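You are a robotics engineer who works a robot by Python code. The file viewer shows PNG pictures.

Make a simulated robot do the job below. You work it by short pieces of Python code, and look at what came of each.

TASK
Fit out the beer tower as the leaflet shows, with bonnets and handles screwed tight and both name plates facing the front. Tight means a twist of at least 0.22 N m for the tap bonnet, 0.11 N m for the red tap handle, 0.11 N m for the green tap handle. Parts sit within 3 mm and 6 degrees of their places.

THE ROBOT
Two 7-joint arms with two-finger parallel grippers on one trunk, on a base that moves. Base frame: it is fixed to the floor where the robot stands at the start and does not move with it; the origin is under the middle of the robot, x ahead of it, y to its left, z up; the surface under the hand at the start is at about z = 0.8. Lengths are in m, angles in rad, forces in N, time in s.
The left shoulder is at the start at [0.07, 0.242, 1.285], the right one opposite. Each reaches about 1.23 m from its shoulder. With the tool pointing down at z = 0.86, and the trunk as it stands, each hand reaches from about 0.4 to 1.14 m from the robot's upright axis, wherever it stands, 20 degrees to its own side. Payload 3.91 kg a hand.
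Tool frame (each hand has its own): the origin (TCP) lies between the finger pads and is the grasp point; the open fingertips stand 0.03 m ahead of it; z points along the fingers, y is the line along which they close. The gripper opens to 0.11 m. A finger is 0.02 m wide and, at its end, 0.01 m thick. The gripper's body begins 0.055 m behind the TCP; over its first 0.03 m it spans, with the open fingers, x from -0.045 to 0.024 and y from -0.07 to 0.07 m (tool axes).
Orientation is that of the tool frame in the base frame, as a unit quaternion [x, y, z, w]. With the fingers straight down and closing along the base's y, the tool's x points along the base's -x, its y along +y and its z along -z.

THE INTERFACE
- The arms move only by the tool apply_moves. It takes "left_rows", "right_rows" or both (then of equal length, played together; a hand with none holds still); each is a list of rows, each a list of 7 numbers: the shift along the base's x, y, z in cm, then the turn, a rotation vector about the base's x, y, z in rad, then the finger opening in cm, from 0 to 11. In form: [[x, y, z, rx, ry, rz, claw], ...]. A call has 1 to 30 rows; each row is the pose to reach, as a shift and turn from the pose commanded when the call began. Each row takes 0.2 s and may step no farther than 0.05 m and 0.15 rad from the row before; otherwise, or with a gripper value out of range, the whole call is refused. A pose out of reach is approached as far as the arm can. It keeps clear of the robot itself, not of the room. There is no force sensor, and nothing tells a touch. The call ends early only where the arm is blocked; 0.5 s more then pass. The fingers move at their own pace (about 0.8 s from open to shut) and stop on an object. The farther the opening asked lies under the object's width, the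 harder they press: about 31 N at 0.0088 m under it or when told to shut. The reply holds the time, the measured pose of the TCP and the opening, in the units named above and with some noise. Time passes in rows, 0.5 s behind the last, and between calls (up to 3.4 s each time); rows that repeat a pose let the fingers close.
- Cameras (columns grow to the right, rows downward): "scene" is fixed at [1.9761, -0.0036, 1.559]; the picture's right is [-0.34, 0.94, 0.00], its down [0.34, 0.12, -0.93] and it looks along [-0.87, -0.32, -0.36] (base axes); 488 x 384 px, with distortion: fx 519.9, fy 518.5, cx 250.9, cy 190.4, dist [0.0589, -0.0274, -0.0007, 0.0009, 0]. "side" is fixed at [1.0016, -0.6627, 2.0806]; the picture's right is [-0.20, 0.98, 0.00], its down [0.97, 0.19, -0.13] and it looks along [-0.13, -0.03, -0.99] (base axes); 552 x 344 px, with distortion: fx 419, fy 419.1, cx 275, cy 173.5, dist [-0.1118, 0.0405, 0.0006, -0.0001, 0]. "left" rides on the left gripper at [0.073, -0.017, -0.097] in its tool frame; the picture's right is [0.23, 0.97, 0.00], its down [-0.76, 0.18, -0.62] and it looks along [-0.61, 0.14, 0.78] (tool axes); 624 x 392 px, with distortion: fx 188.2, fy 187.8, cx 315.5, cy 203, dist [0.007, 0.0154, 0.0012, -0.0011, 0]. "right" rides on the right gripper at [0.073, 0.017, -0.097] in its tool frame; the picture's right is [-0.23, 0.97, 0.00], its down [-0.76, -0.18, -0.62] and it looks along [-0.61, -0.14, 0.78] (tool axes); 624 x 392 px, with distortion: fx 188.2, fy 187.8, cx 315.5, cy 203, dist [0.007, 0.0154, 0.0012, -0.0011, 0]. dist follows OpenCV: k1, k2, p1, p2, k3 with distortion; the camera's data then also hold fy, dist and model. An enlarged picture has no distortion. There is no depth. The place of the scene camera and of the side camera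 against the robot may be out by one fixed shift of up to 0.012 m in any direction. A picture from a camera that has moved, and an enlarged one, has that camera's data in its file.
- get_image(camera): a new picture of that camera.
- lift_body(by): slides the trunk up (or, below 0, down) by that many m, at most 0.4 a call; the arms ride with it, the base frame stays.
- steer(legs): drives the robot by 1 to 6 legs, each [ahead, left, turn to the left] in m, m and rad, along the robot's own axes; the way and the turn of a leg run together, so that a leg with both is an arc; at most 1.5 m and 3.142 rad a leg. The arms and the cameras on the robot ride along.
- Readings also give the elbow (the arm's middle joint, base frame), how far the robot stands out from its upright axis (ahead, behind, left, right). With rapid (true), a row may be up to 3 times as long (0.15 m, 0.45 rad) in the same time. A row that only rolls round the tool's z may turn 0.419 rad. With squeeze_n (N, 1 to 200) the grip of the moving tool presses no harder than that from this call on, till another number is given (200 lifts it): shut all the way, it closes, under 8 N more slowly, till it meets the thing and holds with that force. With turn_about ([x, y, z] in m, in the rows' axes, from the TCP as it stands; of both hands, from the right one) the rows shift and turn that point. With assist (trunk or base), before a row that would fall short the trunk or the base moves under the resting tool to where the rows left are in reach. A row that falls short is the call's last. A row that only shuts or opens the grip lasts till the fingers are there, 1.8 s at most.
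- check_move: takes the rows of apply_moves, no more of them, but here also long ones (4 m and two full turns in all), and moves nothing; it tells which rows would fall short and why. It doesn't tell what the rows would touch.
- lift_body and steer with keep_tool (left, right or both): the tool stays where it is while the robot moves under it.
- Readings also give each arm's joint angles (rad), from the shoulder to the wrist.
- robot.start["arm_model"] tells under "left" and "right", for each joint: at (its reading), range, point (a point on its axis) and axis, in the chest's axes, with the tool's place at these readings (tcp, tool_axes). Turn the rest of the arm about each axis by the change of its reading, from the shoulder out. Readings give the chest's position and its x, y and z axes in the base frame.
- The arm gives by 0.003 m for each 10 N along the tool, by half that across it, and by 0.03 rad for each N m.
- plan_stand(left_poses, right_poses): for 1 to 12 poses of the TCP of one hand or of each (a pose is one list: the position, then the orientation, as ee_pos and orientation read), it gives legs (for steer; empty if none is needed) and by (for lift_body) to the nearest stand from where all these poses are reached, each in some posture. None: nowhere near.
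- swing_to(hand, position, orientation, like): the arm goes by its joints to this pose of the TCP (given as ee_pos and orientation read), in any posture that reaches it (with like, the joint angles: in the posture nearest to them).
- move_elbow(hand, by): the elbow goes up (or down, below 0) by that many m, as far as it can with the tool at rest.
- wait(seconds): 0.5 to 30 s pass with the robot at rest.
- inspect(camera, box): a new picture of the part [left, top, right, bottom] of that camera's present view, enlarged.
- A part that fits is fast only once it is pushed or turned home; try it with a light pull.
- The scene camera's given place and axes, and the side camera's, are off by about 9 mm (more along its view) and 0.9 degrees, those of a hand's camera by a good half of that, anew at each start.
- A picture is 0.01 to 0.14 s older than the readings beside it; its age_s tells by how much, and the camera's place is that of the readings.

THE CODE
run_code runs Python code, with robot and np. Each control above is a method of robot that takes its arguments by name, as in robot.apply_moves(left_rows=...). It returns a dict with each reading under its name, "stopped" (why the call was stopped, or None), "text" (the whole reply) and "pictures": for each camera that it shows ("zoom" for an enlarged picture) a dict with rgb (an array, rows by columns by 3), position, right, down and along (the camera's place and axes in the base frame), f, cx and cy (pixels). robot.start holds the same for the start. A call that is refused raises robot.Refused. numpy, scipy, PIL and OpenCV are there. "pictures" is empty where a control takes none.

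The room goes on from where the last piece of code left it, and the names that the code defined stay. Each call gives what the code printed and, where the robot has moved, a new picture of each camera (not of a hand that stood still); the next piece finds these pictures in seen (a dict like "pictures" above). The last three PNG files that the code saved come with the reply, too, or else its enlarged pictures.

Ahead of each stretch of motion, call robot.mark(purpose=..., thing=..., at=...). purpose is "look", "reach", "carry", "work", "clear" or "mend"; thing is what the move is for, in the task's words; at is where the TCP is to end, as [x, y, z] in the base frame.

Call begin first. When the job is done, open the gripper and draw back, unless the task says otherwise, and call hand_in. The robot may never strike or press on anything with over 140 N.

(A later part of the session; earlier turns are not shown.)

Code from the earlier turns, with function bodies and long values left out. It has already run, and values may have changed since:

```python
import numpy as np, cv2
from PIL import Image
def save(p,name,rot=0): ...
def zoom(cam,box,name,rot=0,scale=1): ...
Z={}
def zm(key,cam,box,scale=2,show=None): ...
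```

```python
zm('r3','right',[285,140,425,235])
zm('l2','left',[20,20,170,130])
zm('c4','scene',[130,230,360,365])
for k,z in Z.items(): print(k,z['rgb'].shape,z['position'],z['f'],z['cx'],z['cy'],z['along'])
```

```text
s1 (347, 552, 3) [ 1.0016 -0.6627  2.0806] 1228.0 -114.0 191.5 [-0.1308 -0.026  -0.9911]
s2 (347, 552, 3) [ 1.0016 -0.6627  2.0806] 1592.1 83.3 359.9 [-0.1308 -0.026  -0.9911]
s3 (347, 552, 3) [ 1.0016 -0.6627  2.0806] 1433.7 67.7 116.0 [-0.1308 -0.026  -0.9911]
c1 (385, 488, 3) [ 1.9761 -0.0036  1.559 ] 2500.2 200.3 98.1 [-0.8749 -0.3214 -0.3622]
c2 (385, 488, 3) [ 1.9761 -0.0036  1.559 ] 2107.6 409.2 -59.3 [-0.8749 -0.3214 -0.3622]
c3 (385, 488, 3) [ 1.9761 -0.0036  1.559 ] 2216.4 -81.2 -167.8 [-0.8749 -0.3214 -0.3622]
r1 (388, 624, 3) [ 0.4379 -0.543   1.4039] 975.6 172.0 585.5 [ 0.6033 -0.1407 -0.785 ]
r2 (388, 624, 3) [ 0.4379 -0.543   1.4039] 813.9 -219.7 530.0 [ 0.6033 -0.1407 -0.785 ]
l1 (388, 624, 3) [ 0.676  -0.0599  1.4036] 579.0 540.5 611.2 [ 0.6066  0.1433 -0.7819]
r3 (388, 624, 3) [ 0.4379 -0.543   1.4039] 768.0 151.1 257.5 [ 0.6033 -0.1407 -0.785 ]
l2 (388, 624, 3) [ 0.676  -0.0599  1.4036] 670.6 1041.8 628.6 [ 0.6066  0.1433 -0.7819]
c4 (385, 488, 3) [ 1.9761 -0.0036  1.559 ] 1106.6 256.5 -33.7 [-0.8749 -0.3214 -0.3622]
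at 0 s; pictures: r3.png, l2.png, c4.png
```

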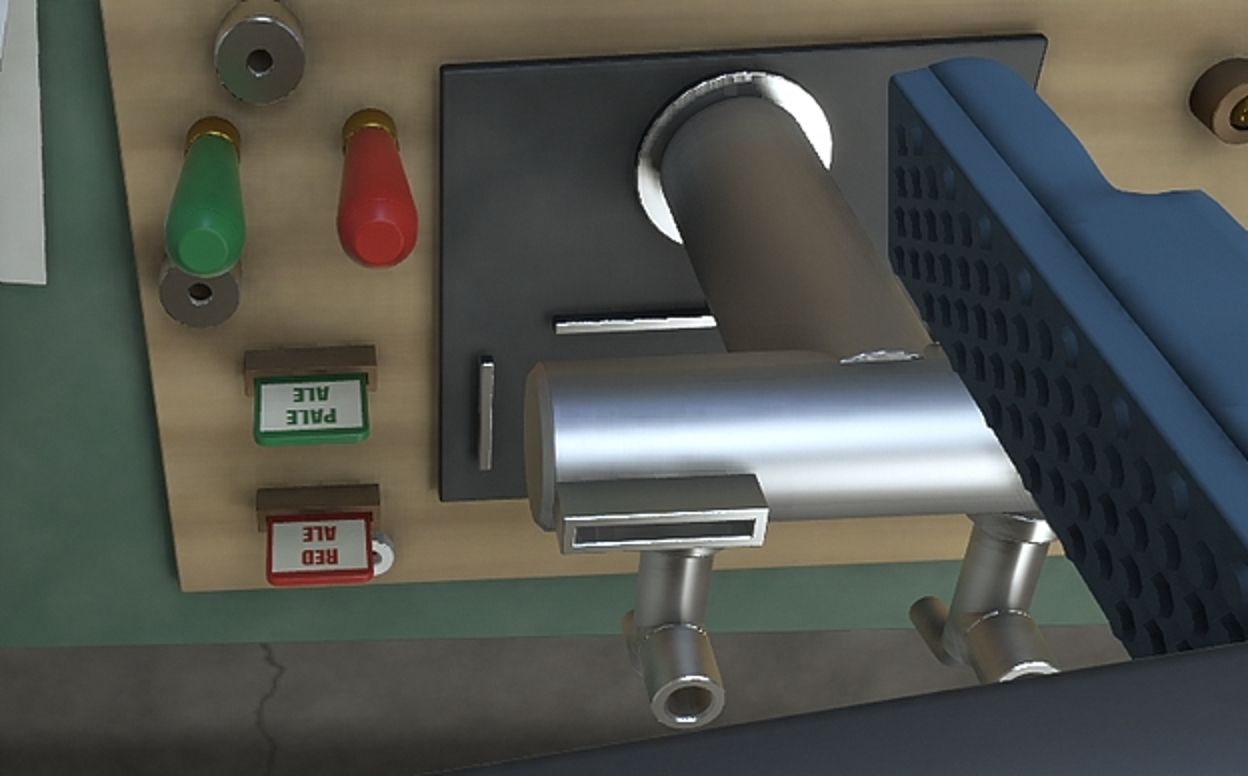

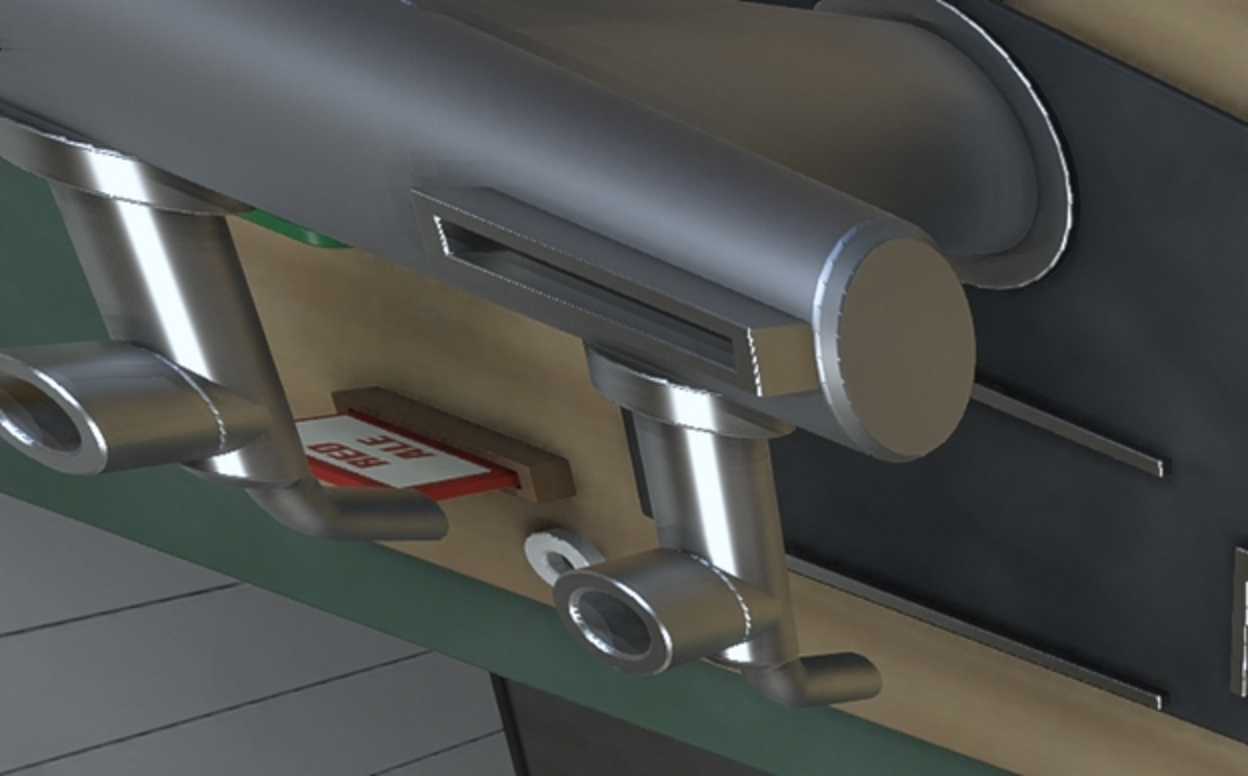

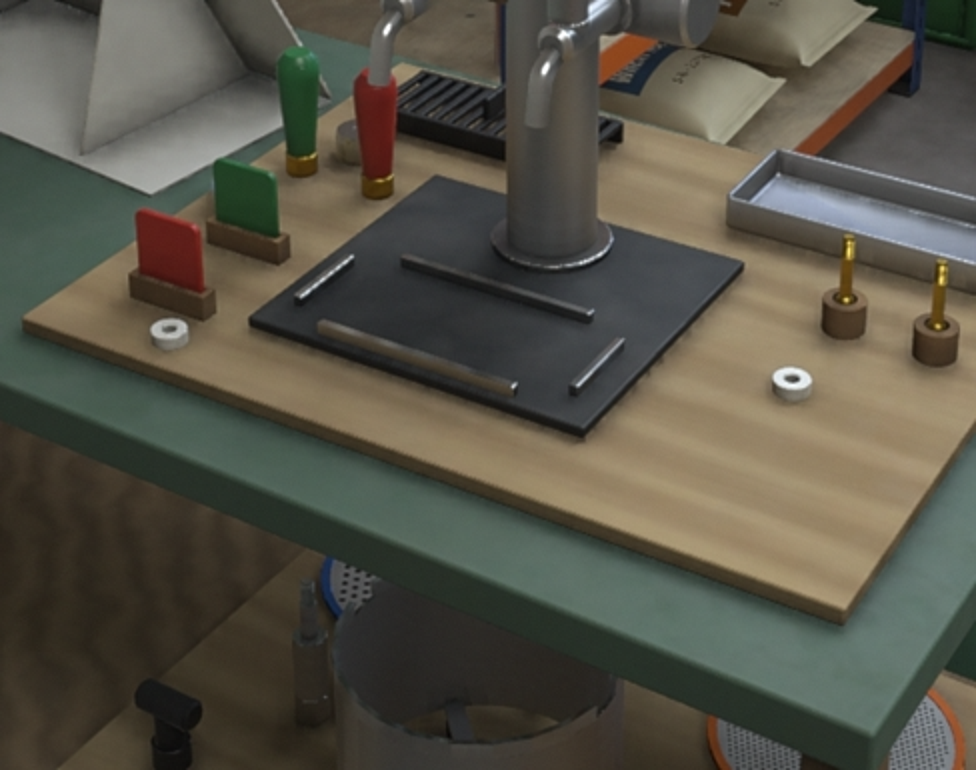

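```python
from scipy.spatial.transform import Rotation as Rot
from scipy.optimize import least_squares
np.set_printoptions(precision=4,suppress=True,linewidth=150)
S0=robot.start
for k,z in Z.items():
    z['cam']={'s':'side','c':'scene','r':'right','l':'left'}[k[0]]
    if z['cam'] in('left','right'):
        z['tp']=np.array(S0[z['cam']+'_ee_pos']); z['tR']=Rot.from_quat(S0[z['cam']+'_orientation']).as_matrix()
OBS={
'tapR':dict(s1=(220,366),s3=(659,212),c1=(167,216),r3=(688,702)),
'tapL':dict(s1=(465,459),s3=(945,321),c1=(525,297),l2=(613,617)),
'lev1':dict(s1=(707,425),c3=(510,272),r2=(626,685),l1=(591,480)),
'lev2':dict(s1=(824,468),c3=(696,323),r2=(798,676),l1=(741,551)),
'wasL':dict(s1=(618,581),c3=(396,556),l1=(601,649)),
'wasR':dict(s3=(254,478),c2=(164,635)),
'bon1':dict(s2=(447,343),r1=(290,595),r3=(259,62)),
'bon2':dict(s2=(281,545),s3=(238,75),r3=(200,293)),
'hred':dict(s2=(530,434),r3=(380,242),s1=(49,161)),
'hgrn':dict(s2=(369,372),r3=(205,247),c2=(407,107)),
'pBR':dict(s2=(599,443),s1=(106,169),c2=(672,343),r1=(521,600),r3=(442,67)),
'pBL':dict(c3=(299,325),r2=(348,550),l1=(438,284),r3=(1046,36)),
'pFR':dict(s3=(356,432),c2=(316,616),r3=(441,499)),
'pFL':dict(s3=(866,627),c4=(583,430)),
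'bBL':dict(s1=(959,179),r2=(1069,14),l1=(1024,35)),
'bFR':dict(s3=(26,452),r3=(182,591),c4=(24,320)),
'bBR':dict(r1=(25,47),c2=(607,130)),
'tBR':dict(s1=(559,70),c3=(366,100),r2=(354,172)),
'tBL':dict(s1=(899,193),c3=(882,229),r2=(961,137),l1=(902,68)),
'tFL':dict(s1=(852,339),c3=(800,337),r2=(846,409),l1=(835,332)),
'tFR':dict(s1=(510,212),c3=(270,194),r2=(300,437),l1=(322,65)),
'hR_BR':dict(s2=(710,404),r3=(564,517),c1=(194,67)),
'hR_BL':dict(s2=(879,464),r3=(768,509),c1=(374,101)),
'hR_FL':dict(s2=(866,500),r3=(763,545),c1=(350,113)),
'hR_FR':dict(s2=(696,440),r3=(563,553),c1=(171,79)),
'hL_BR':dict(s1=(511,257),c1=(641,157),l2=(412,190)),
'hL_BL':dict(s1=(642,305),c1=(837,195),l2=(750,329)),
'hL_FL':dict(s1=(632,333),c1=(816,211),l2=(759,396)),
'hL_FR':dict(s1=(501,286),c1=(617,172)),
'rB_R':dict(s3=(543,260),c2=(609,498),r3=(556,325)),
'rB_L':dict(s3=(839,371),c2=(968,604),l1=(285,541),l2=(1163,468)),
'rF_R':dict(s3=(470,457),c2=(451,624)),
'rF_L':dict(s3=(769,569),c2=(823,744),l1=(283,743),l2=(1160,702)),
'rR_B':dict(s3=(465,270),c2=(509,497),r3=(487,363)),
'rR_F':dict(s3=(421,396),c2=(408,575),r3=(485,469)),
'rL_B':dict(s3=(889,433),l1=(356,611),c3=(53,479)),
'rL_F':dict(s3=(846,559),l1=(350,737),c2=(932,745)),
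'tabB':dict(r1=(513,265),s2=(692,162)),
'tabF':dict(r1=(514,381),s2=(664,248),c1=(340,573)),
'gBR':dict(r1=(190,195),s2=(497,78),c1=(195,508)),
'gBL':dict(r1=(833,155),s2=(899,228),c1=(649,622)),
'gFR':dict(r1=(212,451),s2=(436,236)),
'gFL':dict(r1=(809,419),s2=(842,382)),
}
CAMS=['side','scene','left','right']
CAL={c:np.zeros(6) for c in CAMS}
def campose(z,cal=None):
    cal=CAL if cal is None else cal
    d=cal[z['cam']]
    R=np.array([z['right'],z['down'],z['along']]).T
    U,_,Vt=np.linalg.svd(R); R=U@Vt
    return np.array(z['position'])+R@d[:3], R@Rot.from_rotvec(d[3:]).as_matrix()
def proj(z,P,cal=None,pose=None):
    p,R=campose(z,cal) if pose is None else pose
    q=(np.asarray(P)-p)@R; s=z.get('scale',1)
    u=z['f']*q[...,0]/q[...,2]+z['cx']; v=z['f']*q[...,1]/q[...,2]+z['cy']
    return np.stack([(u+.5)*s-.5,(v+.5)*s-.5],-1)
def ray(z,uv,cal=None):
    p,R=campose(z,cal); s=z.get('scale',1)
    u=(uv[0]+.5)/s-.5; v=(uv[1]+.5)/s-.5
    d=R@np.array([(u-z['cx'])/z['f'],(v-z['cy'])/z['f'],1]); return p,d/np.linalg.norm(d)
def tri(o):
    A=np.zeros((3,3));b=np.zeros(3)
    for k,uv in o.items():
        p,d=ray(Z[k],uv); M=np.eye(3)-np.outer(d,d); A+=M;b+=M@p
    return np.linalg.solve(A,b)
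def onz(k,uv,h):
    p,d=ray(Z[k],uv); return p+d*(h-p[2])/d[2]
def BA(verbose=True):
    global CAL,PT
    names=[n for n in OBS if len(OBS[n])>1]; x0=np.concatenate([CAL[c] for c in CAMS]+[tri(OBS[n]) for n in names])
    def res(x):
        cal={c:x[6*i:6*i+6] for i,c in enumerate(CAMS)}; P=x[24:].reshape(-1,3); r=[]
        poses={k:campose(Z[k],cal) for k in {k for n in names for k in OBS[n]}}
        for n,p in zip(names,P):
            for k,uv in OBS[n].items(): r+=list((proj(Z[k],p,pose=poses[k])-uv)/1.5)
        for c in CAMS:
            s=(0.010,0.012) if c in('side','scene') else (0.003,0.006)
            r+=list(cal[c][:3]/s[0])+list(cal[c][3:]/s[1])
        return np.array(r)
    s=least_squares(res,x0,loss='soft_l1',x_scale=0.001)
    CAL={c:s.x[6*i:6*i+6] for i,c in enumerate(CAMS)}; PT=dict(zip(names,s.x[24:].reshape(-1,3)))
    if verbose:
        for c in CAMS: print(c,CAL[c])
        for n in names: print(n,PT[n],{k:np.round(proj(Z[k],PT[n])-uv,0).tolist() for k,uv in OBS[n].items()})
BA()
```

```text
side [ 0.0004  0.0057 -0.0031  0.0039 -0.0002  0.0079]
scene [-0.006   0.0091  0.0065 -0.008  -0.0012  0.0015]
left [ 0.0009 -0.0005 -0.0005 -0.0021  0.0044 -0.003 ]
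right [-0.0001  0.0007 -0.     -0.0028 -0.0009  0.003 ]
tapR [ 0.823  -0.5027  1.0445] {'s1': [1.0, -0.0], 's3': [0.0, -0.0], 'c1': [-0.0, 0.0], 'r3': [-0.0, 1.0]}
tapL [ 0.8422 -0.3939  1.0436] {'s1': [1.0, -2.0], 's3': [0.0, -2.0], 'c1': [0.0, 2.0], 'l2': [-1.0, 3.0]}
lev1 [ 0.7749 -0.2321  0.867 ] {'s1': [2.0, -1.0], 'c3': [0.0, 0.0], 'r2': [-0.0, -1.0], 'l1': [-1.0, 1.0]}
lev2 [ 0.7857 -0.1728  0.8668] {'s1': [-0.0, -1.0], 'c3': [-0.0, -0.0], 'r2': [0.0, -0.0], 'l1': [1.0, 1.0]}
wasL [ 0.8536 -0.2467  0.8093] {'s1': [-0.0, -0.0], 'c3': [-0.0, -0.0], 'l1': [1.0, 0.0]}
wasR [ 0.9326 -0.6238  0.8096] {'s3': [-0.0, 0.0], 'c2': [0.0, -0.0]}
bon1 [ 0.6631 -0.6129  0.823 ] {'s2': [-0.0, -0.0], 'r1': [-0.0, 0.0], 'r3': [1.0, -0.0]}
bon2 [ 0.7578 -0.6638  0.8226] {'s2': [-0.0, 0.0], 's3': [0.0, -0.0], 'r3': [-0.0, 0.0]}
hred [ 0.712  -0.5783  0.8959] {'s2': [-0.0, -0.0], 'r3': [-1.0, 0.0], 's1': [3.0, 1.0]}
hgrn [ 0.6996 -0.6426  0.8954] {'s2': [1.0, -0.0], 'r3': [-3.0, 1.0], 'c2': [1.0, 1.0]}
pBR [ 0.6877 -0.5439  0.8087] {'s2': [0.0, -3.0], 's1': [-0.0, -2.0], 'c2': [-0.0, 2.0], 'r1': [0.0, 2.0], 'r3': [-0.0, 0.0]}
pBL [ 0.7305 -0.3083  0.8085] {'c3': [1.0, 1.0], 'r2': [0.0, 2.0], 'l1': [-1.0, -2.0], 'r3': [-0.0, 0.0]}
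pFR [ 0.9041 -0.5829  0.8089] {'s3': [0.0, 0.0], 'c2': [-0.0, -0.0], 'r3': [-0.0, -0.0]}
pFL [ 0.9464 -0.3473  0.8085] {'s3': [-0.0, 0.0], 'c4': [0.0, -0.0]}
bBL [ 0.6067 -0.0953  0.8   ] {'s1': [-0.0, 0.0], 'r2': [-0.0, 1.0], 'l1': [1.0, -1.0]}
bFR [ 0.9399 -0.7257  0.7992] {'s3': [0.0, 0.0], 'r3': [0.0, -1.0], 'c4': [-1.0, -1.0]}
bBR [ 0.5063 -0.6472  0.8007] {'r1': [1.0, -0.0], 'c2': [-1.0, -0.0]}
tBR [ 0.5946 -0.3202  0.8235] {'s1': [-1.0, -1.0], 'c3': [1.0, 0.0], 'r2': [0.0, 0.0]}
tBL [ 0.6281 -0.1353  0.824 ] {'s1': [1.0, 2.0], 'c3': [0.0, 0.0], 'r2': [0.0, -0.0], 'l1': [-2.0, -0.0]}
tFL [ 0.7089 -0.1502  0.8243] {'s1': [-0.0, 0.0], 'c3': [-0.0, -0.0], 'r2': [0.0, -2.0], 'l1': [-1.0, 1.0]}
tFR [ 0.6754 -0.3341  0.8251] {'s1': [0.0, -0.0], 'c3': [-1.0, -1.0], 'r2': [-1.0, -0.0], 'l1': [2.0, 1.0]}
hR_BR [ 0.7297 -0.5327  1.0514] {'s2': [-1.0, -0.0], 'r3': [0.0, 0.0], 'c1': [1.0, 0.0]}
hR_BL [ 0.7395 -0.4743  1.0521] {'s2': [-0.0, 0.0], 'r3': [1.0, -1.0], 'c1': [-0.0, -0.0]}
hR_FL [ 0.7525 -0.4766  1.0527] {'s2': [-0.0, 0.0], 'r3': [0.0, -0.0], 'c1': [-0.0, -0.0]}
hR_FR [ 0.7427 -0.5348  1.052 ] {'s2': [0.0, -0.0], 'r3': [-0.0, 0.0], 'c1': [-0.0, 0.0]}
hL_BR [ 0.7554 -0.3902  1.0523] {'s1': [-1.0, 1.0], 'c1': [-0.0, -1.0], 'l2': [1.0, -0.0]}
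hL_BL [ 0.7655 -0.3319  1.0524] {'s1': [1.0, 1.0], 'c1': [-0.0, 0.0], 'l2': [-0.0, -0.0]}
hL_FL [ 0.7786 -0.3343  1.0525] {'s1': [1.0, 2.0], 'c1': [-1.0, -0.0], 'l2': [0.0, -1.0]}
hL_FR [ 0.7683 -0.3927  1.052 ] {'s1': [-1.0, 0.0], 'c1': [1.0, -0.0]}
rB_R [ 0.8135 -0.5156  0.8174] {'s3': [-1.0, -1.0], 'c2': [1.0, 0.0], 'r3': [-0.0, 1.0]}
rB_L [ 0.8381 -0.3782  0.8183] {'s3': [1.0, 0.0], 'c2': [0.0, 1.0], 'l1': [0.0, -0.0], 'l2': [-1.0, -0.0]}
rF_R [ 0.9063 -0.5324  0.8178] {'s3': [-1.0, 0.0], 'c2': [0.0, -0.0]}
rF_L [ 0.9301 -0.3951  0.8177] {'s3': [-0.0, 1.0], 'c2': [-0.0, -0.0], 'l1': [0.0, -0.0], 'l2': [-0.0, -0.0]}
rR_B [ 0.825  -0.5484  0.8178] {'s3': [0.0, 1.0], 'c2': [-0.0, -0.0], 'r3': [-0.0, -1.0]}
rR_F [ 0.8839 -0.5585  0.8182] {'s3': [-1.0, 0.0], 'c2': [0.0, -0.0], 'r3': [0.0, -0.0]}
rL_B [ 0.8607 -0.3523  0.8175] {'s3': [1.0, -1.0], 'l1': [0.0, 0.0], 'c3': [-1.0, 0.0]}
rL_F [ 0.9194 -0.3629  0.818 ] {'s3': [-1.0, 0.0], 'l1': [0.0, -0.0], 'c2': [0.0, -0.0]}
tabB [ 0.5787 -0.5299  0.8495] {'r1': [-1.0, 0.0], 's2': [1.0, 0.0]}
tabF [ 0.6121 -0.5344  0.836 ] {'r1': [0.0, -1.0], 's2': [-1.0, 1.0], 'c1': [0.0, -1.0]}
gBR [ 0.5483 -0.6119  0.8185] {'r1': [0.0, -1.0], 's2': [-0.0, 2.0], 'c1': [-0.0, -1.0]}
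gBL [ 0.5792 -0.4395  0.8188] {'r1': [0.0, 0.0], 's2': [-0.0, -1.0], 'c1': [0.0, 0.0]}
gFR [ 0.6176 -0.6252  0.8158] {'r1': [1.0, -0.0], 's2': [-1.0, -0.0]}
gFL [ 0.648  -0.452   0.8191] {'r1': [-0.0, 0.0], 's2': [0.0, 0.0]}
at 0 s; pictures: none, as the robot has not moved
```

```python
v=(PT['pBL']-PT['pBR'])+(PT['pFL']-PT['pFR']); print(np.degrees(np.arctan2(v[0],v[1])))
v=(PT['pFR']-PT['pBR'])+(PT['pFL']-PT['pBL']); print(np.degrees(np.arctan2(-v[1],v[0])))
TH=-np.radians(10.2)
def setframe():
    global Fw,Lw,O,RT
    Fw=np.array([np.cos(TH),np.sin(TH),0]); Lw=np.array([-np.sin(TH),np.cos(TH),0]); RT=np.array([Fw,Lw,[0,0,1]]).T
    O=(PT['tapR']+PT['tapL'])/2; O[2]=0
setframe()
def T(p): return (np.asarray(p)-O)@RT
def W(a,b,z): return O+RT@np.array([a,b,z])
for n in PT: print(n,np.round(T(PT[n])*1000,1))
def center_zoom(key,cam,P,half,scale=2):
    # enlarge around a world point
    pic=robot.get_image(camera=cam)['pictures'][cam]
    R=np.array([pic['right'],pic['down'],pic['along']]).T; d=CAL[cam]
    p=np.array(pic['position'])+R@d[:3]; R=R@Rot.from_rotvec(d[3:]).as_matrix()
    q=(np.asarray(P)-p)@R
    K=np.array([[pic['f'],0,pic['cx']],[0,pic.get('fy',pic['f']),pic['cy']],[0,0,1]])
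    uv=cv2.projectPoints(q[None],np.zeros(3),np.zeros(3),K,np.array(pic['dist'],float))[0].ravel()
    H,Wd=pic['rgb'].shape[:2]; hv=half*H/Wd
    u=np.clip(uv[0],half,Wd-half); v=np.clip(uv[1],hv,H-hv)
    z=zm(key,cam,[round(u-half),round(v-hv),round(u+half),round(v+hv)],scale); z['cam']=cam
    return z
center_zoom('s4','side',(PT['tapR']+PT['tapL'])/2,40)
center_zoom('c5','scene',(PT['lev1']+PT['lev2'])/2-[0,0,.03],35)
zoom('right',[90,165,125,205],'a.png',2,2)
```

```text
10.248731117692822
10.242155645076384
tapR [   0.2  -55.2 1044.5]
tapL [  -0.2   55.2 1043.6]
lev1 [-95.1 202.6 867. ]
lev2 [-95.  262.8 866.8]
wasL [-15.1 202.2 809.3]
wasR [ 129.5 -155.   809.6]
bon1 [-137.7 -192.   823. ]
bon2 [ -35.5 -225.3  822.6]
hred [ -95.7 -149.3  895.9]
hgrn [ -96.5 -214.8  895.4]
pBR [-125.7 -119.7  808.7]
pBL [-125.3  119.8  808.5]
pFR [  94.1 -119.8  808.9]
pFL [ 94.1 119.5 808.5]
bBL [-284.8  307.5  800. ]
bFR [ 154.7 -254.   799.2]
bBR [-286.  -253.6  800.7]
tBR [-256.9   84.   823.5]
tBL [-256.7  271.8  824. ]
tFL [-174.5  271.5  824.3]
tFR [-174.9   84.6  825.1]
hR_BR [ -86.4 -101.3 1051.4]
hR_BL [ -87.   -42.  1052.1]
hR_FL [ -73.9  -42.  1052.7]
hR_FR [ -73.2 -101.1 1052. ]
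hL_BR [ -86.2   43.5 1052.3]
hL_BL [ -86.6  102.7 1052.4]
hL_FL [ -73.4  102.7 1052.5]
hL_FR [ -73.1   43.3 1052. ]
rB_R [ -6.9 -69.6 817.4]
rB_L [ -7.   70.  818.3]
rF_R [ 87.4 -69.7 817.8]
rF_L [ 86.5  69.7 817.7]
rR_B [ 10.2 -99.9 817.8]
rR_F [ 70.  -99.3 818.2]
rL_B [ 10.6  99.5 817.5]
rL_F [ 70.3  99.4 818. ]
tabB [-235.4 -125.3  849.5]
tabF [-201.8 -123.8  836. ]
gBR [-250.8 -211.4  818.5]
gBL [-250.9  -36.2  818.8]
gFR [-180.3 -212.1  815.8]
gFL [-181.1  -36.3  819.1]
at 0 s; pictures: s4.png, c5.png, a.png
```

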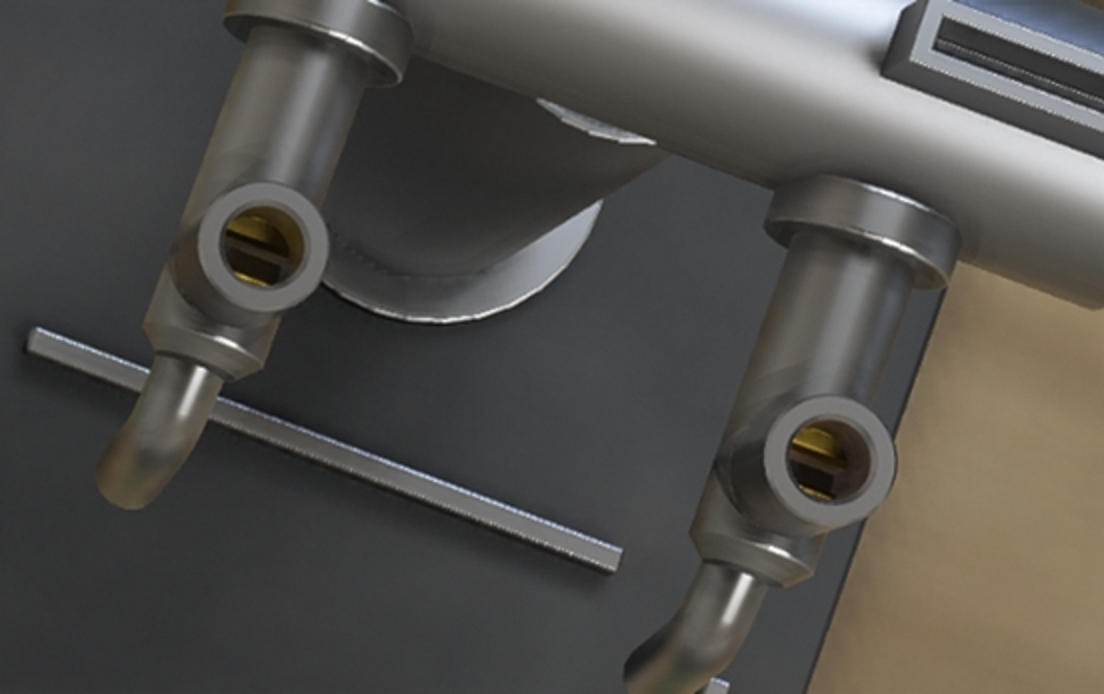

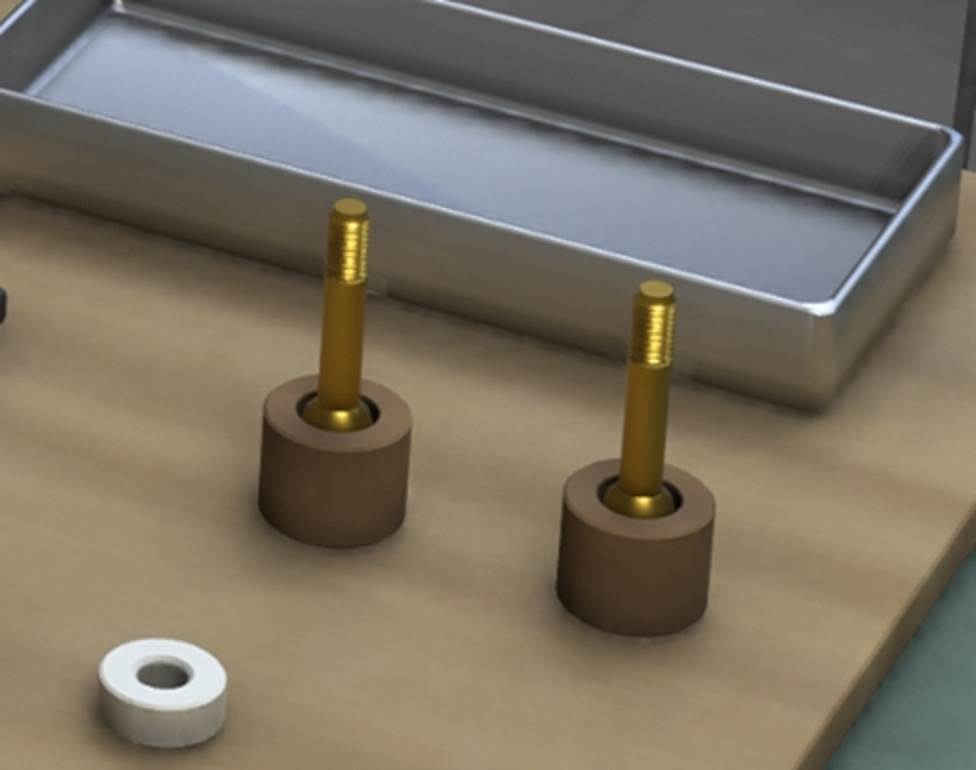

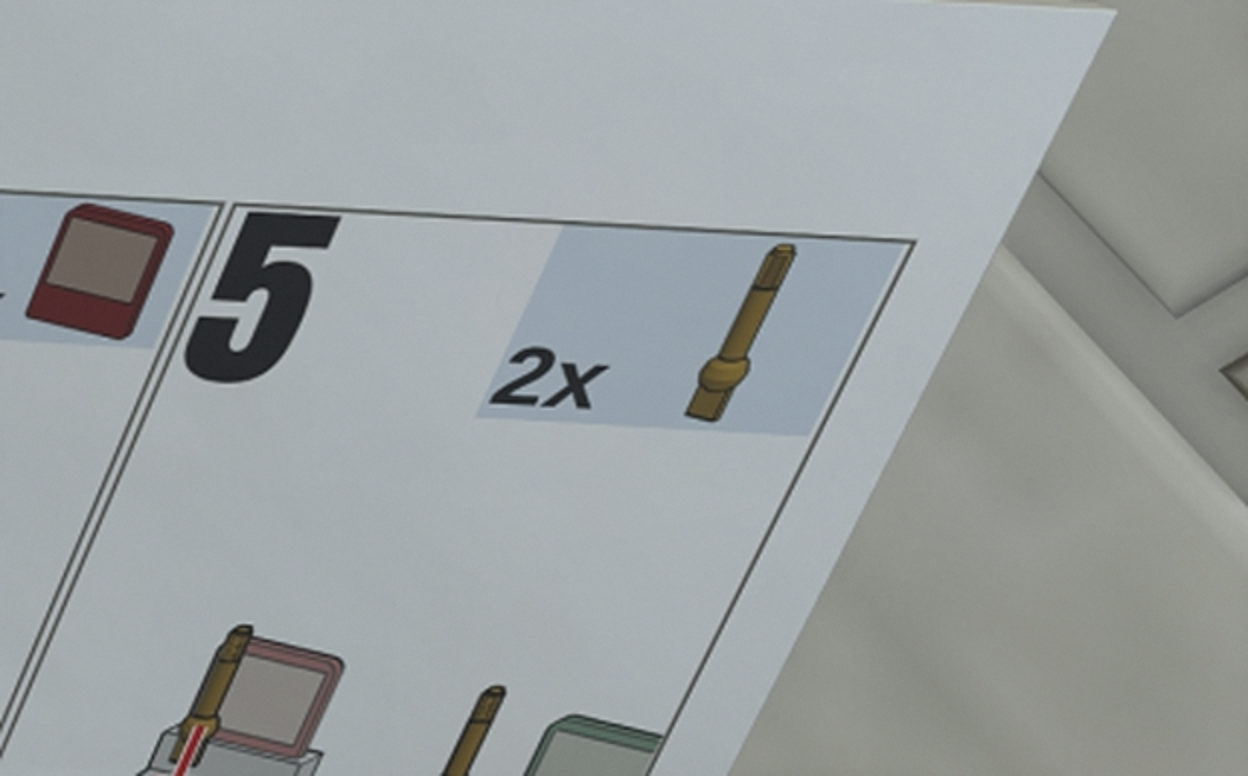

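```python
zm('h1','scene',[385,0,488,135]);Z['h1']['cam']='scene'
zm('h2','scene',[195,0,305,100]);Z['h2']['cam']='scene'
for k,n in (('h1','left'),('h2','right')):
    p=np.array(S0[n+'_ee_pos']); print(k,[ (d,np.round(proj(Z[k],p+np.array(d)/1000)).tolist()) for d in [(0,0,0),(0,0,-30),(0,55,0),(0,-55,0),(0,0,55),(45,70,55),(45,-70,55),(0,0,100),(0,0,150),(-73,0,97)]])
zoom('left',[250,0,624,392],'a.png',0,2)
print(robot.start['text'])
```

```text
h1 [((0, 0, 0), [553.0, 557.0]), ((0, 0, -30), [543.0, 633.0]), ((0, 55, 0), [702.0, 567.0]), ((0, -55, 0), [407.0, 548.0]), ((0, 0, 55), [570.0, 415.0]), ((45, 70, 55), [766.0, 444.0]), ((45, -70, 55), [371.0, 423.0]), ((0, 0, 100), [585.0, 295.0]), ((0, 0, 150), [602.0, 157.0]), ((-73, 0, 97), [592.0, 281.0])]
h2 [((0, 0, 0), [469.0, 544.0]), ((0, 0, -30), [469.0, 623.0]), ((0, 55, 0), [605.0, 551.0]), ((0, -55, 0), [335.0, 536.0]), ((0, 0, 55), [468.0, 395.0]), ((45, 70, 55), [606.0, 418.0]), ((45, -70, 55), [249.0, 402.0]), ((0, 0, 100), [467.0, 271.0]), ((0, 0, 150), [467.0, 130.0]), ((-73, 0, 97), [534.0, 262.0])]
t: 0.0
left_ee_pos: [0.7474, -0.0415, 1.307]
left_orientation: [-0.001, 1.0, 0.001, 0.0]
left_finger_gap: 0.11
left_joint angles: [1.895, 0.414, -1.58, 1.667, -1.269, 1.656, -1.874]
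left_elbow: [0.5558, 0.4236, 1.4462]
right_ee_pos: [0.5113, -0.5603, 1.3075]
right_orientation: [0.0, 1.0, 0.0, -0.001]
right_finger_gap: 0.1098
right_joint angles: [0.761, 1.569, -0.288, 2.119, -1.318, 1.967, -2.541]
right_elbow: [0.1034, -0.7835, 1.2995]
trunk travel left (down, up): [-0.73, 0.21]
robot x, y, heading: [-0.001, 0.0008, 0.003]
stands out: [0.802, 0.27, 0.496, 0.87]
chest position: [0.0099, -0.0057, 1.2841]
chest axes: [[1.0, 0.0, -0.0079], [0.0, 1.0, 0.0038], [0.0079, -0.0038, 1.0]]
at 0 s; pictures: h1.png, h2.png, a.png
```

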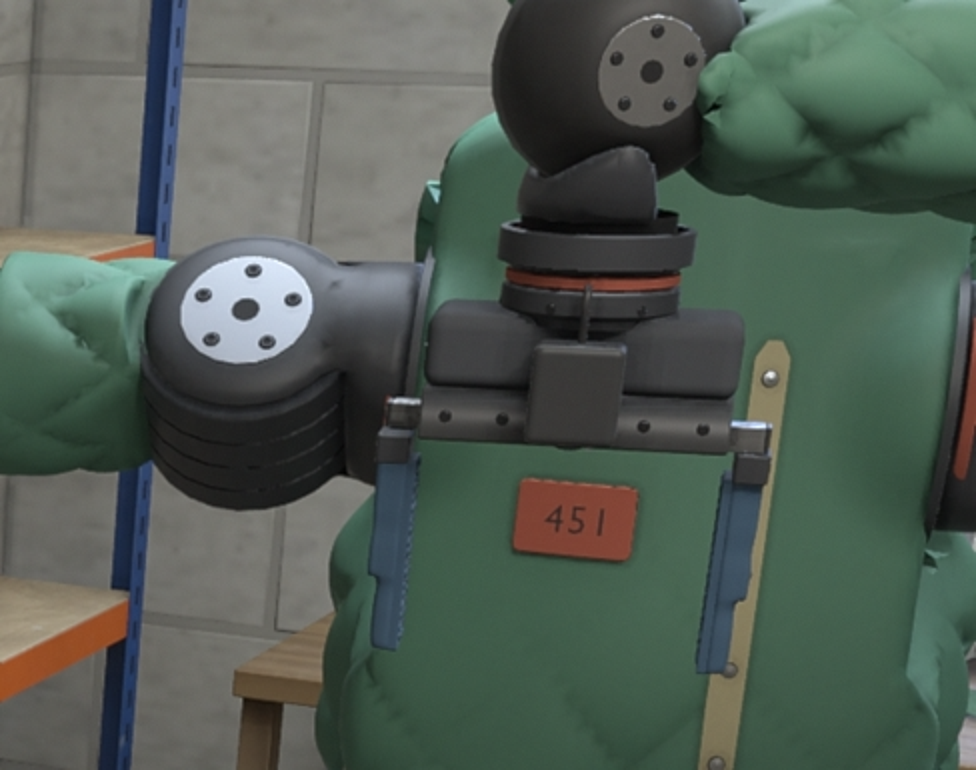

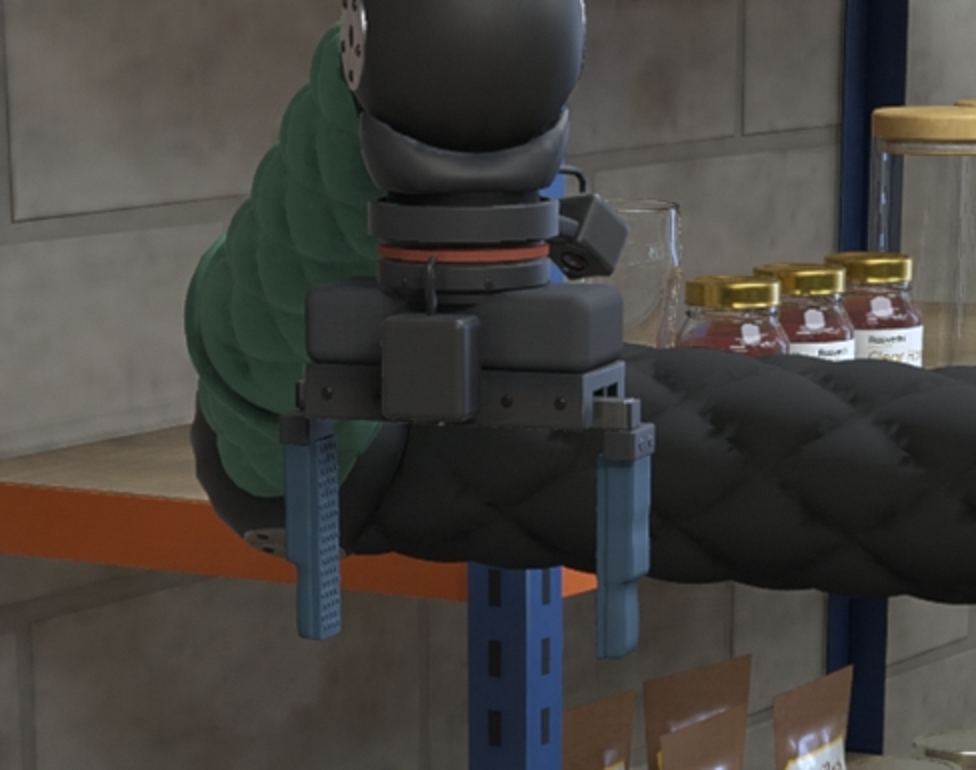

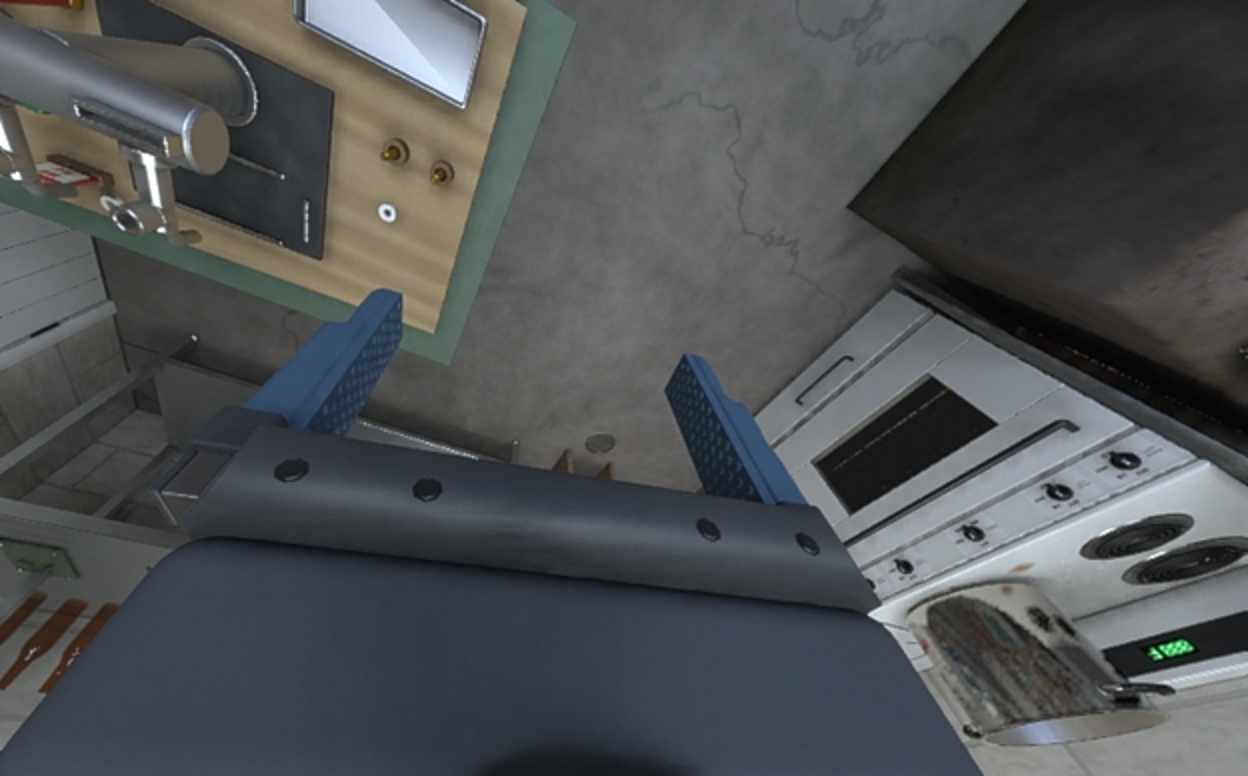

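```python
def rd(n=8):
    L=[robot.get_image(camera='side') for _ in range(n)]
    out={}
    for h in('left','right'):
        P=np.array([l[h+'_ee_pos'] for l in L]); Q=Rot.from_quat([l[h+'_orientation'] for l in L])
        out[h]=dict(p=P.mean(0),R=Q.mean(),sp=P.std(0),sr=(Q*Q.mean().inv()).as_rotvec().std(0),gap=np.mean([l[h+'_finger_gap'] for l in L]),q=np.mean([l[h+'_joint angles'] for l in L],0),el=np.mean([l[h+'_elbow'] for l in L],0))
    out['base']=np.mean([l['robot x, y, heading'] for l in L],0); out['chest']=np.mean([l['chest position'] for l in L],0); out['cax']=np.mean([l['chest axes'] for l in L],0); out['t']=L[-1]['t']
    return out
r=robot.get_image(camera='right'); print(r.keys()); 
st=rd(10)
for h in('left','right'): print(st[h]['p'],st[h]['sp'],st[h]['R'].as_quat(),st[h]['sr'],st[h]['gap'])
print(st['base'],st['t'])
for i in range(4):
    p=robot.get_image(camera='right')['pictures']['right']; print(p['position'],p['along'],p['right'])
def tt(**o): 
    P=tri(o); print(np.round(T(P)*1000,1),{k:np.round(proj(Z[k],P)-uv,0).tolist() for k,uv in o.items()}); return P
print('spouts'); tt(c1=(455,630),s3=(862,428),l2=(862,675)); tt(c1=(99,536),s3=(594,326))
print('bar end L'); tt(c1=(830,365),l2=(905,350))
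print('green plate top ends'); tt(s3=(247,181),c2=(254,310),r3=(254,441)); tt(s3=(354,217),c2=(366,339),r3=(369,437))
print('red plate top ends'); tt(s3=(180,355),c2=(106,406),r3=(267,583)); tt(s3=(290,394),c2=(221,438),r3=(374,578))
print('tab'); print(T(onz('r1',(513,265),0.836)),T(onz('r1',(514,381),0.836)),T(onz('s2',(686,182),0.836)))
print('bar end R', T(onz('r3',(528,440),1.012)),T(onz('s2',(681,440),1.03)))
```

```text
dict_keys(['stopped', 'text', 'taken', 'pictures'])
Traceback (most recent call last):
  File "code11", line 11, in <module>
    st=rd(10)
  File "code11", line 6, in rd
    P=np.array([l[h+'_ee_pos'] for l in L]); Q=Rot.from_quat([l[h+'_orientation'] for l in L])
                ~^^^^^^^^^^^^^
KeyError: 'left_ee_pos'
at 0 s; pictures: none, as the robot has not moved
```

```python
print(r['text'],r['taken'])
for i in range(4):
    p=robot.get_image(camera='right')['pictures']['right']; print(p['position'],p['along'],p['right'],p['down'])
c=robot.check_move(right_rows=[[1,0,0,0,0,0,11]]); print(c)
def tt(**o): 
    P=tri(o); print(np.round(T(P)*1000,1),{k:np.round(proj(Z[k],P)-uv,0).tolist() for k,uv in o.items()}); return P
print('spouts'); tt(c1=(455,630),s3=(862,428),l2=(862,675)); tt(c1=(99,536),s3=(594,326))
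print('bar end L'); tt(c1=(830,365),l2=(905,350))
print('green plate top ends'); tt(s3=(247,181),c2=(254,310),r3=(254,441)); tt(s3=(354,217),c2=(366,339),r3=(369,437))
print('red plate top ends'); tt(s3=(180,355),c2=(106,406),r3=(267,583)); tt(s3=(290,394),c2=(221,438),r3=(374,578))
print('tab'); print(T(onz('r1',(513,265),0.836)),T(onz('r1',(514,381),0.836)),T(onz('s2',(686,182),0.836)))
print('bar end R', T(onz('r3',(528,440),1.012)),T(onz('s2',(681,440),1.03)))
for cam in('side','scene'):
    Z[cam+'0']=dict(S0['pictures'][cam],cam=cam)
tt(side0=(134,39),scene0=(82,142)); tt(side0=(276,113),scene0=(170,166))
```

```text
taken 
[ 0.4379 -0.543   1.4039] [ 0.6033 -0.1407 -0.785 ] [0.2275 0.9738 0.0003] [ 0.7644 -0.1787  0.6196]
[ 0.4379 -0.543   1.4039] [ 0.6033 -0.1407 -0.785 ] [0.2275 0.9738 0.0003] [ 0.7644 -0.1787  0.6196]
[ 0.4379 -0.543   1.4039] [ 0.6033 -0.1407 -0.785 ] [0.2275 0.9738 0.0003] [ 0.7644 -0.1787  0.6196]
[ 0.4379 -0.543   1.4039] [ 0.6033 -0.1407 -0.785 ] [0.2275 0.9738 0.0003] [ 0.7644 -0.1787  0.6196]
{'stopped': None, 'text': 'every row is in reach', 'every row is in reach': '', 'pictures': {}}
spouts
[ 36.7  56.3 964.4] {'c1': [2.0, -1.0], 's3': [-1.0, 1.0], 'l2': [-1.0, -1.0]}
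[ 36.2 -54.9 964.3] {'c1': [2.0, -0.0], 's3': [-1.0, 0.0]}
bar end L
[ -79.3  105.  1006.6] {'c1': [-3.0, -2.0], 'l2': [5.0, 1.0]}
green plate top ends
[  14.4 -203.9  864.4] {'s3': [0.0, -1.0], 'c2': [-2.0, -0.0], 'r3': [2.0, -0.0]}
[  13.7 -155.1  865.9] {'s3': [0.0, 1.0], 'c2': [0.0, -1.0], 'r3': [-1.0, -1.0]}
red plate top ends
[  95.1 -203.9  864.8] {'s3': [0.0, -0.0], 'c2': [-2.0, -1.0], 'r3': [1.0, -1.0]}
[  94.4 -154.7  865.9] {'s3': [-1.0, 0.0], 'c2': [1.0, -0.0], 'r3': [0.0, 0.0]}
tab
[-0.2321 -0.1242  0.836 ] [-0.2016 -0.1239  0.836 ] [-0.2315 -0.1247  0.836 ]
bar end R [-0.0864 -0.1073  1.012 ] [-0.0774 -0.1042  1.03  ]
[-116.9 -701.5 1055.5] {'side0': [-2.0, 1.0], 'scene0': [1.0, 0.0]}
[ -63.9 -286.2 1058.7] {'side0': [-1.0, 1.0], 'scene0': [1.0, -0.0]}
at 0 s; pictures: scene, side
```

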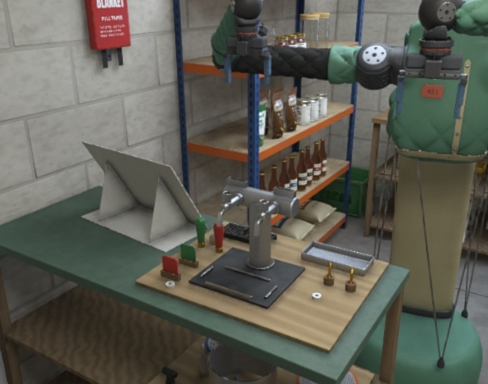

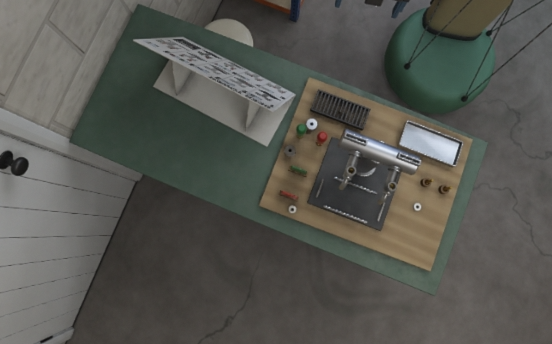

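```python
AM=S0['arm_model']
def fk(h,q,chest=None,cax=None,full=False):
    m=AM[h]; R=np.eye(3); t=np.zeros(3); pts=[]
    for i in range(7):
        p=np.array(m['point'][i]); ax=np.array(m['axis'][i]); ax=ax/np.linalg.norm(ax)
        pts.append(R@p+t)
        Ri=Rot.from_rotvec(ax*(q[i]-m['at'][i])).as_matrix()
        t=t+R@(p-Ri@p); R=R@Ri
    P=R@np.array(m['tcp'])+t; Rt=R@np.array(m['tool_axes']).T
    C=np.array(cax).T
    if full: return C@P+chest,C@Rt,np.array(pts)@C.T+chest
    return C@P+chest,C@Rt
def ik(h,P,Rm,q0,chest,cax,wq=0.002,elz=None):
    rg=np.array(AM[h]['range'])
    def f(q):
        p,R,pts=fk(h,q,chest,cax,True)
        r=list((p-P)*10)+list(Rot.from_matrix(R@Rm.T).as_rotvec()*2)+list(wq*(q-q0)*10)
        return np.array(r)
    s=least_squares(f,np.clip(q0,rg[:,0]+.031,rg[:,1]-.031),bounds=(rg[:,0]+.03,rg[:,1]-.03))
    p,R,pts=fk(h,s.x,chest,cax,True)
    return s.x,np.linalg.norm(p-P),np.linalg.norm(Rot.from_matrix(R@Rm.T).as_rotvec()),pts
def ori(psi,tilt=0,tdir=0):
    # psi: where the tool's x (camera side) points in tower axes, deg; the hand leans by tilt toward tdir
    x=np.array([np.cos(np.radians(psi)),np.sin(np.radians(psi)),0]); z=np.array([0,0,-1.]); R=np.array([x,np.cross(z,x),z]).T
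    d=np.array([np.cos(np.radians(tdir)),np.sin(np.radians(tdir)),0])
    return RT@Rot.from_rotvec(np.cross([0,0,1],d)*np.radians(tilt)).as_matrix()@R
def Wm(a,b,z): return W(a/1000,b/1000,z/1000)
def Tm(p): return np.round(T(p)*1000,1)
for h in('left','right'):
    print(fk(h,S0[h+'_joint angles'],np.array(S0['chest position']),S0['chest axes'])[0],S0[h+'_ee_pos'])
def stand(a,b,hd,z=1.284):
    p=Wm(a,b,z*1000); return p,Rot.from_euler('z',np.radians(hd)).as_matrix().T
def seq(h,L,ch,cax):
    q=np.array(S0[h+'_joint angles'])
    for n,P,R in L:
        q,e,er,pts=ik(h,P,R,q,ch,cax); print(f'{n:8s}',np.round(q,2),round(e*1000,1),round(er,3),'elbow',Tm(pts[3]))
ch,cax=stand(-720,130,-10)
seq('left',[('trayup',Wm(-216,265,950),ori(90,25,90)),('tray',Wm(-216,267,838),ori(90,25,90)),('trayput',Wm(40,89,846),ori(90,25,90)),('lev',Wm(-95,202,880),ori(90)),('tapR',Wm(0,-55,1110),ori(90)),('lev2',Wm(-95,262,880),ori(90)),('was',Wm(-15,202,832),ori(90))],ch,cax)
seq('right',[('grate',Wm(-229,-124,848),ori(0,25,180)),('mid',Wm(-229,-124,1100),ori(-90,25,270)),('put',Wm(53,0,857),ori(180,25,0))],ch,cax)
seq('right',[('grate',Wm(-229,-124,848),ori(180,25,180)),('mid',Wm(-229,-124,1100),ori(-90,25,270)),('put',Wm(53,0,857),ori(0,25,0))],ch,cax)
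seq('right',[('pl',Wm(95,-179,880),ori(90)),('mid',Wm(0,-124,1100),ori(180)),('put',Wm(-80,-72,1110),ori(-90)),('was',Wm(130,-155,832),ori(180))],ch,cax)
print(Tm(onz('s2',(326,118),0.803)),Tm(onz('c2',(471,199),0.803)),Tm(onz('s2',(107,517),0.8)))
```

```text
[ 0.7375 -0.038   1.3136] [0.7474, -0.0415, 1.307]
[ 0.5009 -0.5559  1.3143] [0.5113, -0.5603, 1.3075]
trayup   [ 2.02  0.72 -2.54  2.37 -1.96  0.46 -2.97] 6.9 0.079 elbow [-270.8  718.4 1443.7]
tray     [ 1.8   0.69 -2.54  2.25 -2.12  0.41 -2.97] 2.2 0.028 elbow [-237.   707.9 1354.3]
trayput  [ 1.84  0.18 -2.54  1.72 -1.74  0.18 -2.97] 12.2 0.212 elbow [-137.3  456.7 1399.8]
lev      [ 1.96  0.28 -2.54  2.04 -1.71  0.67 -2.97] 7.6 0.118 elbow [-164.6  506.8 1459.6]
tapR     [ 1.71  0.17 -1.72  1.67 -1.57  1.43 -2.97] 19.8 0.277 elbow [-126.7  433.7 1356.3]
lev2     [ 1.95  0.42 -2.54  2.09 -1.82  0.73 -2.97] 10.2 0.152 elbow [-183.4  578.7 1443.4]
was      [ 1.86  0.26 -2.54  1.86 -1.78  0.65 -2.97] 12.5 0.204 elbow [-147.1  496.9 1408.8]
grate    [ 1.68  0.35 -2.54  2.48 -2.53  1.67 -2.97] 109.8 0.941 elbow [-143.6 -271.7 1316. ]
mid      [ 2.34  1.01 -2.54  2.48 -1.75  0.78 -2.97] 49.5 0.4 elbow [-417.5 -551.6 1481.1]
put      [ 1.69  0.39 -2.32  1.41 -0.93  1.22 -2.44] 0.0 0.0 elbow [-149.1 -285.5 1328.2]
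grate    [ 0.2   1.   -0.75  2.42 -2.68  1.48 -2.06] 0.0 0.0 elbow [-568.4 -551.1  988.4]
mid      [ 2.34  1.01 -2.54  2.48 -1.75  0.78 -2.97] 49.5 0.4 elbow [-417.5 -551.6 1481.1]
put      [ 1.68  0.41 -2.54  1.36 -2.83 -0.97 -2.97] 51.6 1.011 elbow [-154.1 -301.6 1315.2]
pl       [ 0.73  0.64 -0.69  1.57 -2.22  1.81 -1.01] 0.0 0.0 elbow [-337.3 -413.   975.2]
mid      [ 1.02  0.8  -0.84  1.92 -1.84  1.98 -2.21] 0.0 0.0 elbow [-304.8 -473.6 1101.6]
put      [ 2.35  0.61 -2.54  2.27 -1.69  0.88 -2.97] 29.7 0.392 elbow [-315.4 -399.2 1586.7]
was      [ 1.75  0.54 -2.46  1.43 -1.21  0.83 -2.46] 0.0 0.0 elbow [-186.3 -364.6 1348.6]
[-215.4 -272.6  803. ] [-199.5 -261.8  803. ] [ -25.3 -296.9  800. ]
at 0 s; pictures: none, as the robot has not moved
```

```python
print('post foot',onz('side0',(295,20),0.0), 'post top?',tri(dict(side0=(295,5),scene0=(253,200))))
print('post',onz('scene0',(253,60),1.3),onz('scene0',(253,200),0.8))
print(Wm(-760,220,0))
ch,cax=stand(-760,220,0)
seq('left',[('trayup',Wm(-216,265,950),ori(230,20,90)),('tray',Wm(-216,271,843),ori(270,35,90)),('trayput',Wm(40,93,846),ori(270,35,90)),('lev',Wm(-95,202,880),ori(270)),('tapR',Wm(0,-55,1110),ori(270)),('lev2',Wm(-95,262,880),ori(180)),('tapR',Wm(0,-55,1110),ori(180)),('was',Wm(-15,202,832),ori(180))],ch,cax)
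seq('right',[('grate',Wm(-229,-124,848),ori(180,25,180)),('mid',Wm(-100,-124,1100),ori(90,25,90)),('mid',Wm(100,-124,1100),ori(45,25,45)),('put',Wm(53,0,857),ori(0,25,0))],ch,cax)
seq('right',[('pl',Wm(95,-179,880),ori(90)),('mid',Wm(0,-124,1100),ori(0)),('put',Wm(-80,-72,1110),ori(-90)),('mid',Wm(0,-124,1100),ori(0)),('was',Wm(130,-155,832),ori(90)),('hnd',Wm(0,55,1190),ori(180))],ch,cax)
```

```text
post foot [-0.0999 -0.7677  0.    ] post top? [ 0.2204 -0.6978  0.7479]
post [ 0.2314 -0.6447  1.3   ] [ 0.2993 -0.6202  0.8   ]
[ 0.1236 -0.0972  0.    ]
trayup   [ 1.34  0.57 -1.66  2.13 -1.78  1.15 -0.89] 0.0 0.0 elbow [-336.2  813.5 1176.6]
tray     [ 1.08  0.65 -1.61  2.04 -1.83  0.89 -0.42] 0.0 0.0 elbow [-404.4  838.1 1071.2]
trayput  [ 1.13  0.13 -1.48  1.28 -1.6   0.99 -0.73] 0.0 0.0 elbow [-265.7  593.9 1061. ]
lev      [ 1.34  0.26 -1.72  1.72 -1.82  1.41 -0.26] 0.0 0.0 elbow [-253.8  667.8 1161.3]
tapR     [ 1.55 -0.25 -1.52  1.15 -1.61  1.62 -0.35] 0.0 0.0 elbow [-208.   399.8 1277.8]
lev2     [ 1.43  0.35 -1.82  1.77 -1.76  1.31 -1.86] 0.0 0.0 elbow [-265.1  713.3 1204.1]
tapR     [ 1.6  -0.25 -1.6   1.15 -1.52  1.56 -1.93] 0.0 0.0 elbow [-208.3  400.2 1304.2]
was      [ 1.36  0.18 -1.81  1.47 -1.75  1.29 -1.98] 0.0 0.0 elbow [-237.4  625.7 1168.9]
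grate    [ 0.09  1.49 -0.76  2.38 -2.59  1.05 -1.81] 0.0 0.0 elbow [-531.  -525.8 1220.1]
mid      [ 1.39  1.26 -1.4   2.15 -1.84  1.98 -0.55] 0.1 0.001 elbow [-373.3 -463.1 1259.5]
mid      [ 1.56  0.96 -1.6   1.48 -1.61  1.98 -0.1 ] 0.0 0.0 elbow [-249.9 -358.8 1286. ]
put      [ 1.26  0.85 -1.59  1.43 -1.43  1.61  0.75] 0.0 0.0 elbow [-230.  -313.8 1170.9]
pl       [ 0.61  0.92 -0.56  1.52 -2.09  1.69 -1.1 ] 0.0 0.0 elbow [-363.1 -376.4 1027.3]
mid      [ 0.75  1.04 -0.51  1.89 -1.85  1.98  0.76] 0.0 0.0 elbow [-360.2 -416.3 1101.9]
put      [ 0.73  1.08 -0.52  2.1  -1.76  1.98  2.53] 0.0 0.0 elbow [-374.3 -429.1 1108.9]
mid      [ 0.83  1.1  -0.63  1.89 -1.79  1.9   0.78] 0.0 0.0 elbow [-363.2 -431.4 1134.5]
was      [ 0.82  0.94 -0.93  1.39 -1.97  1.5  -1.06] 0.0 0.0 elbow [-320.4 -368.  1071.4]
hnd      [ 1.22  0.89 -0.93  1.89 -1.67  1.98 -2.05] 0.0 0.0 elbow [-243.7 -336.9 1185.9]
at 0 s; pictures: none, as the robot has not moved
```

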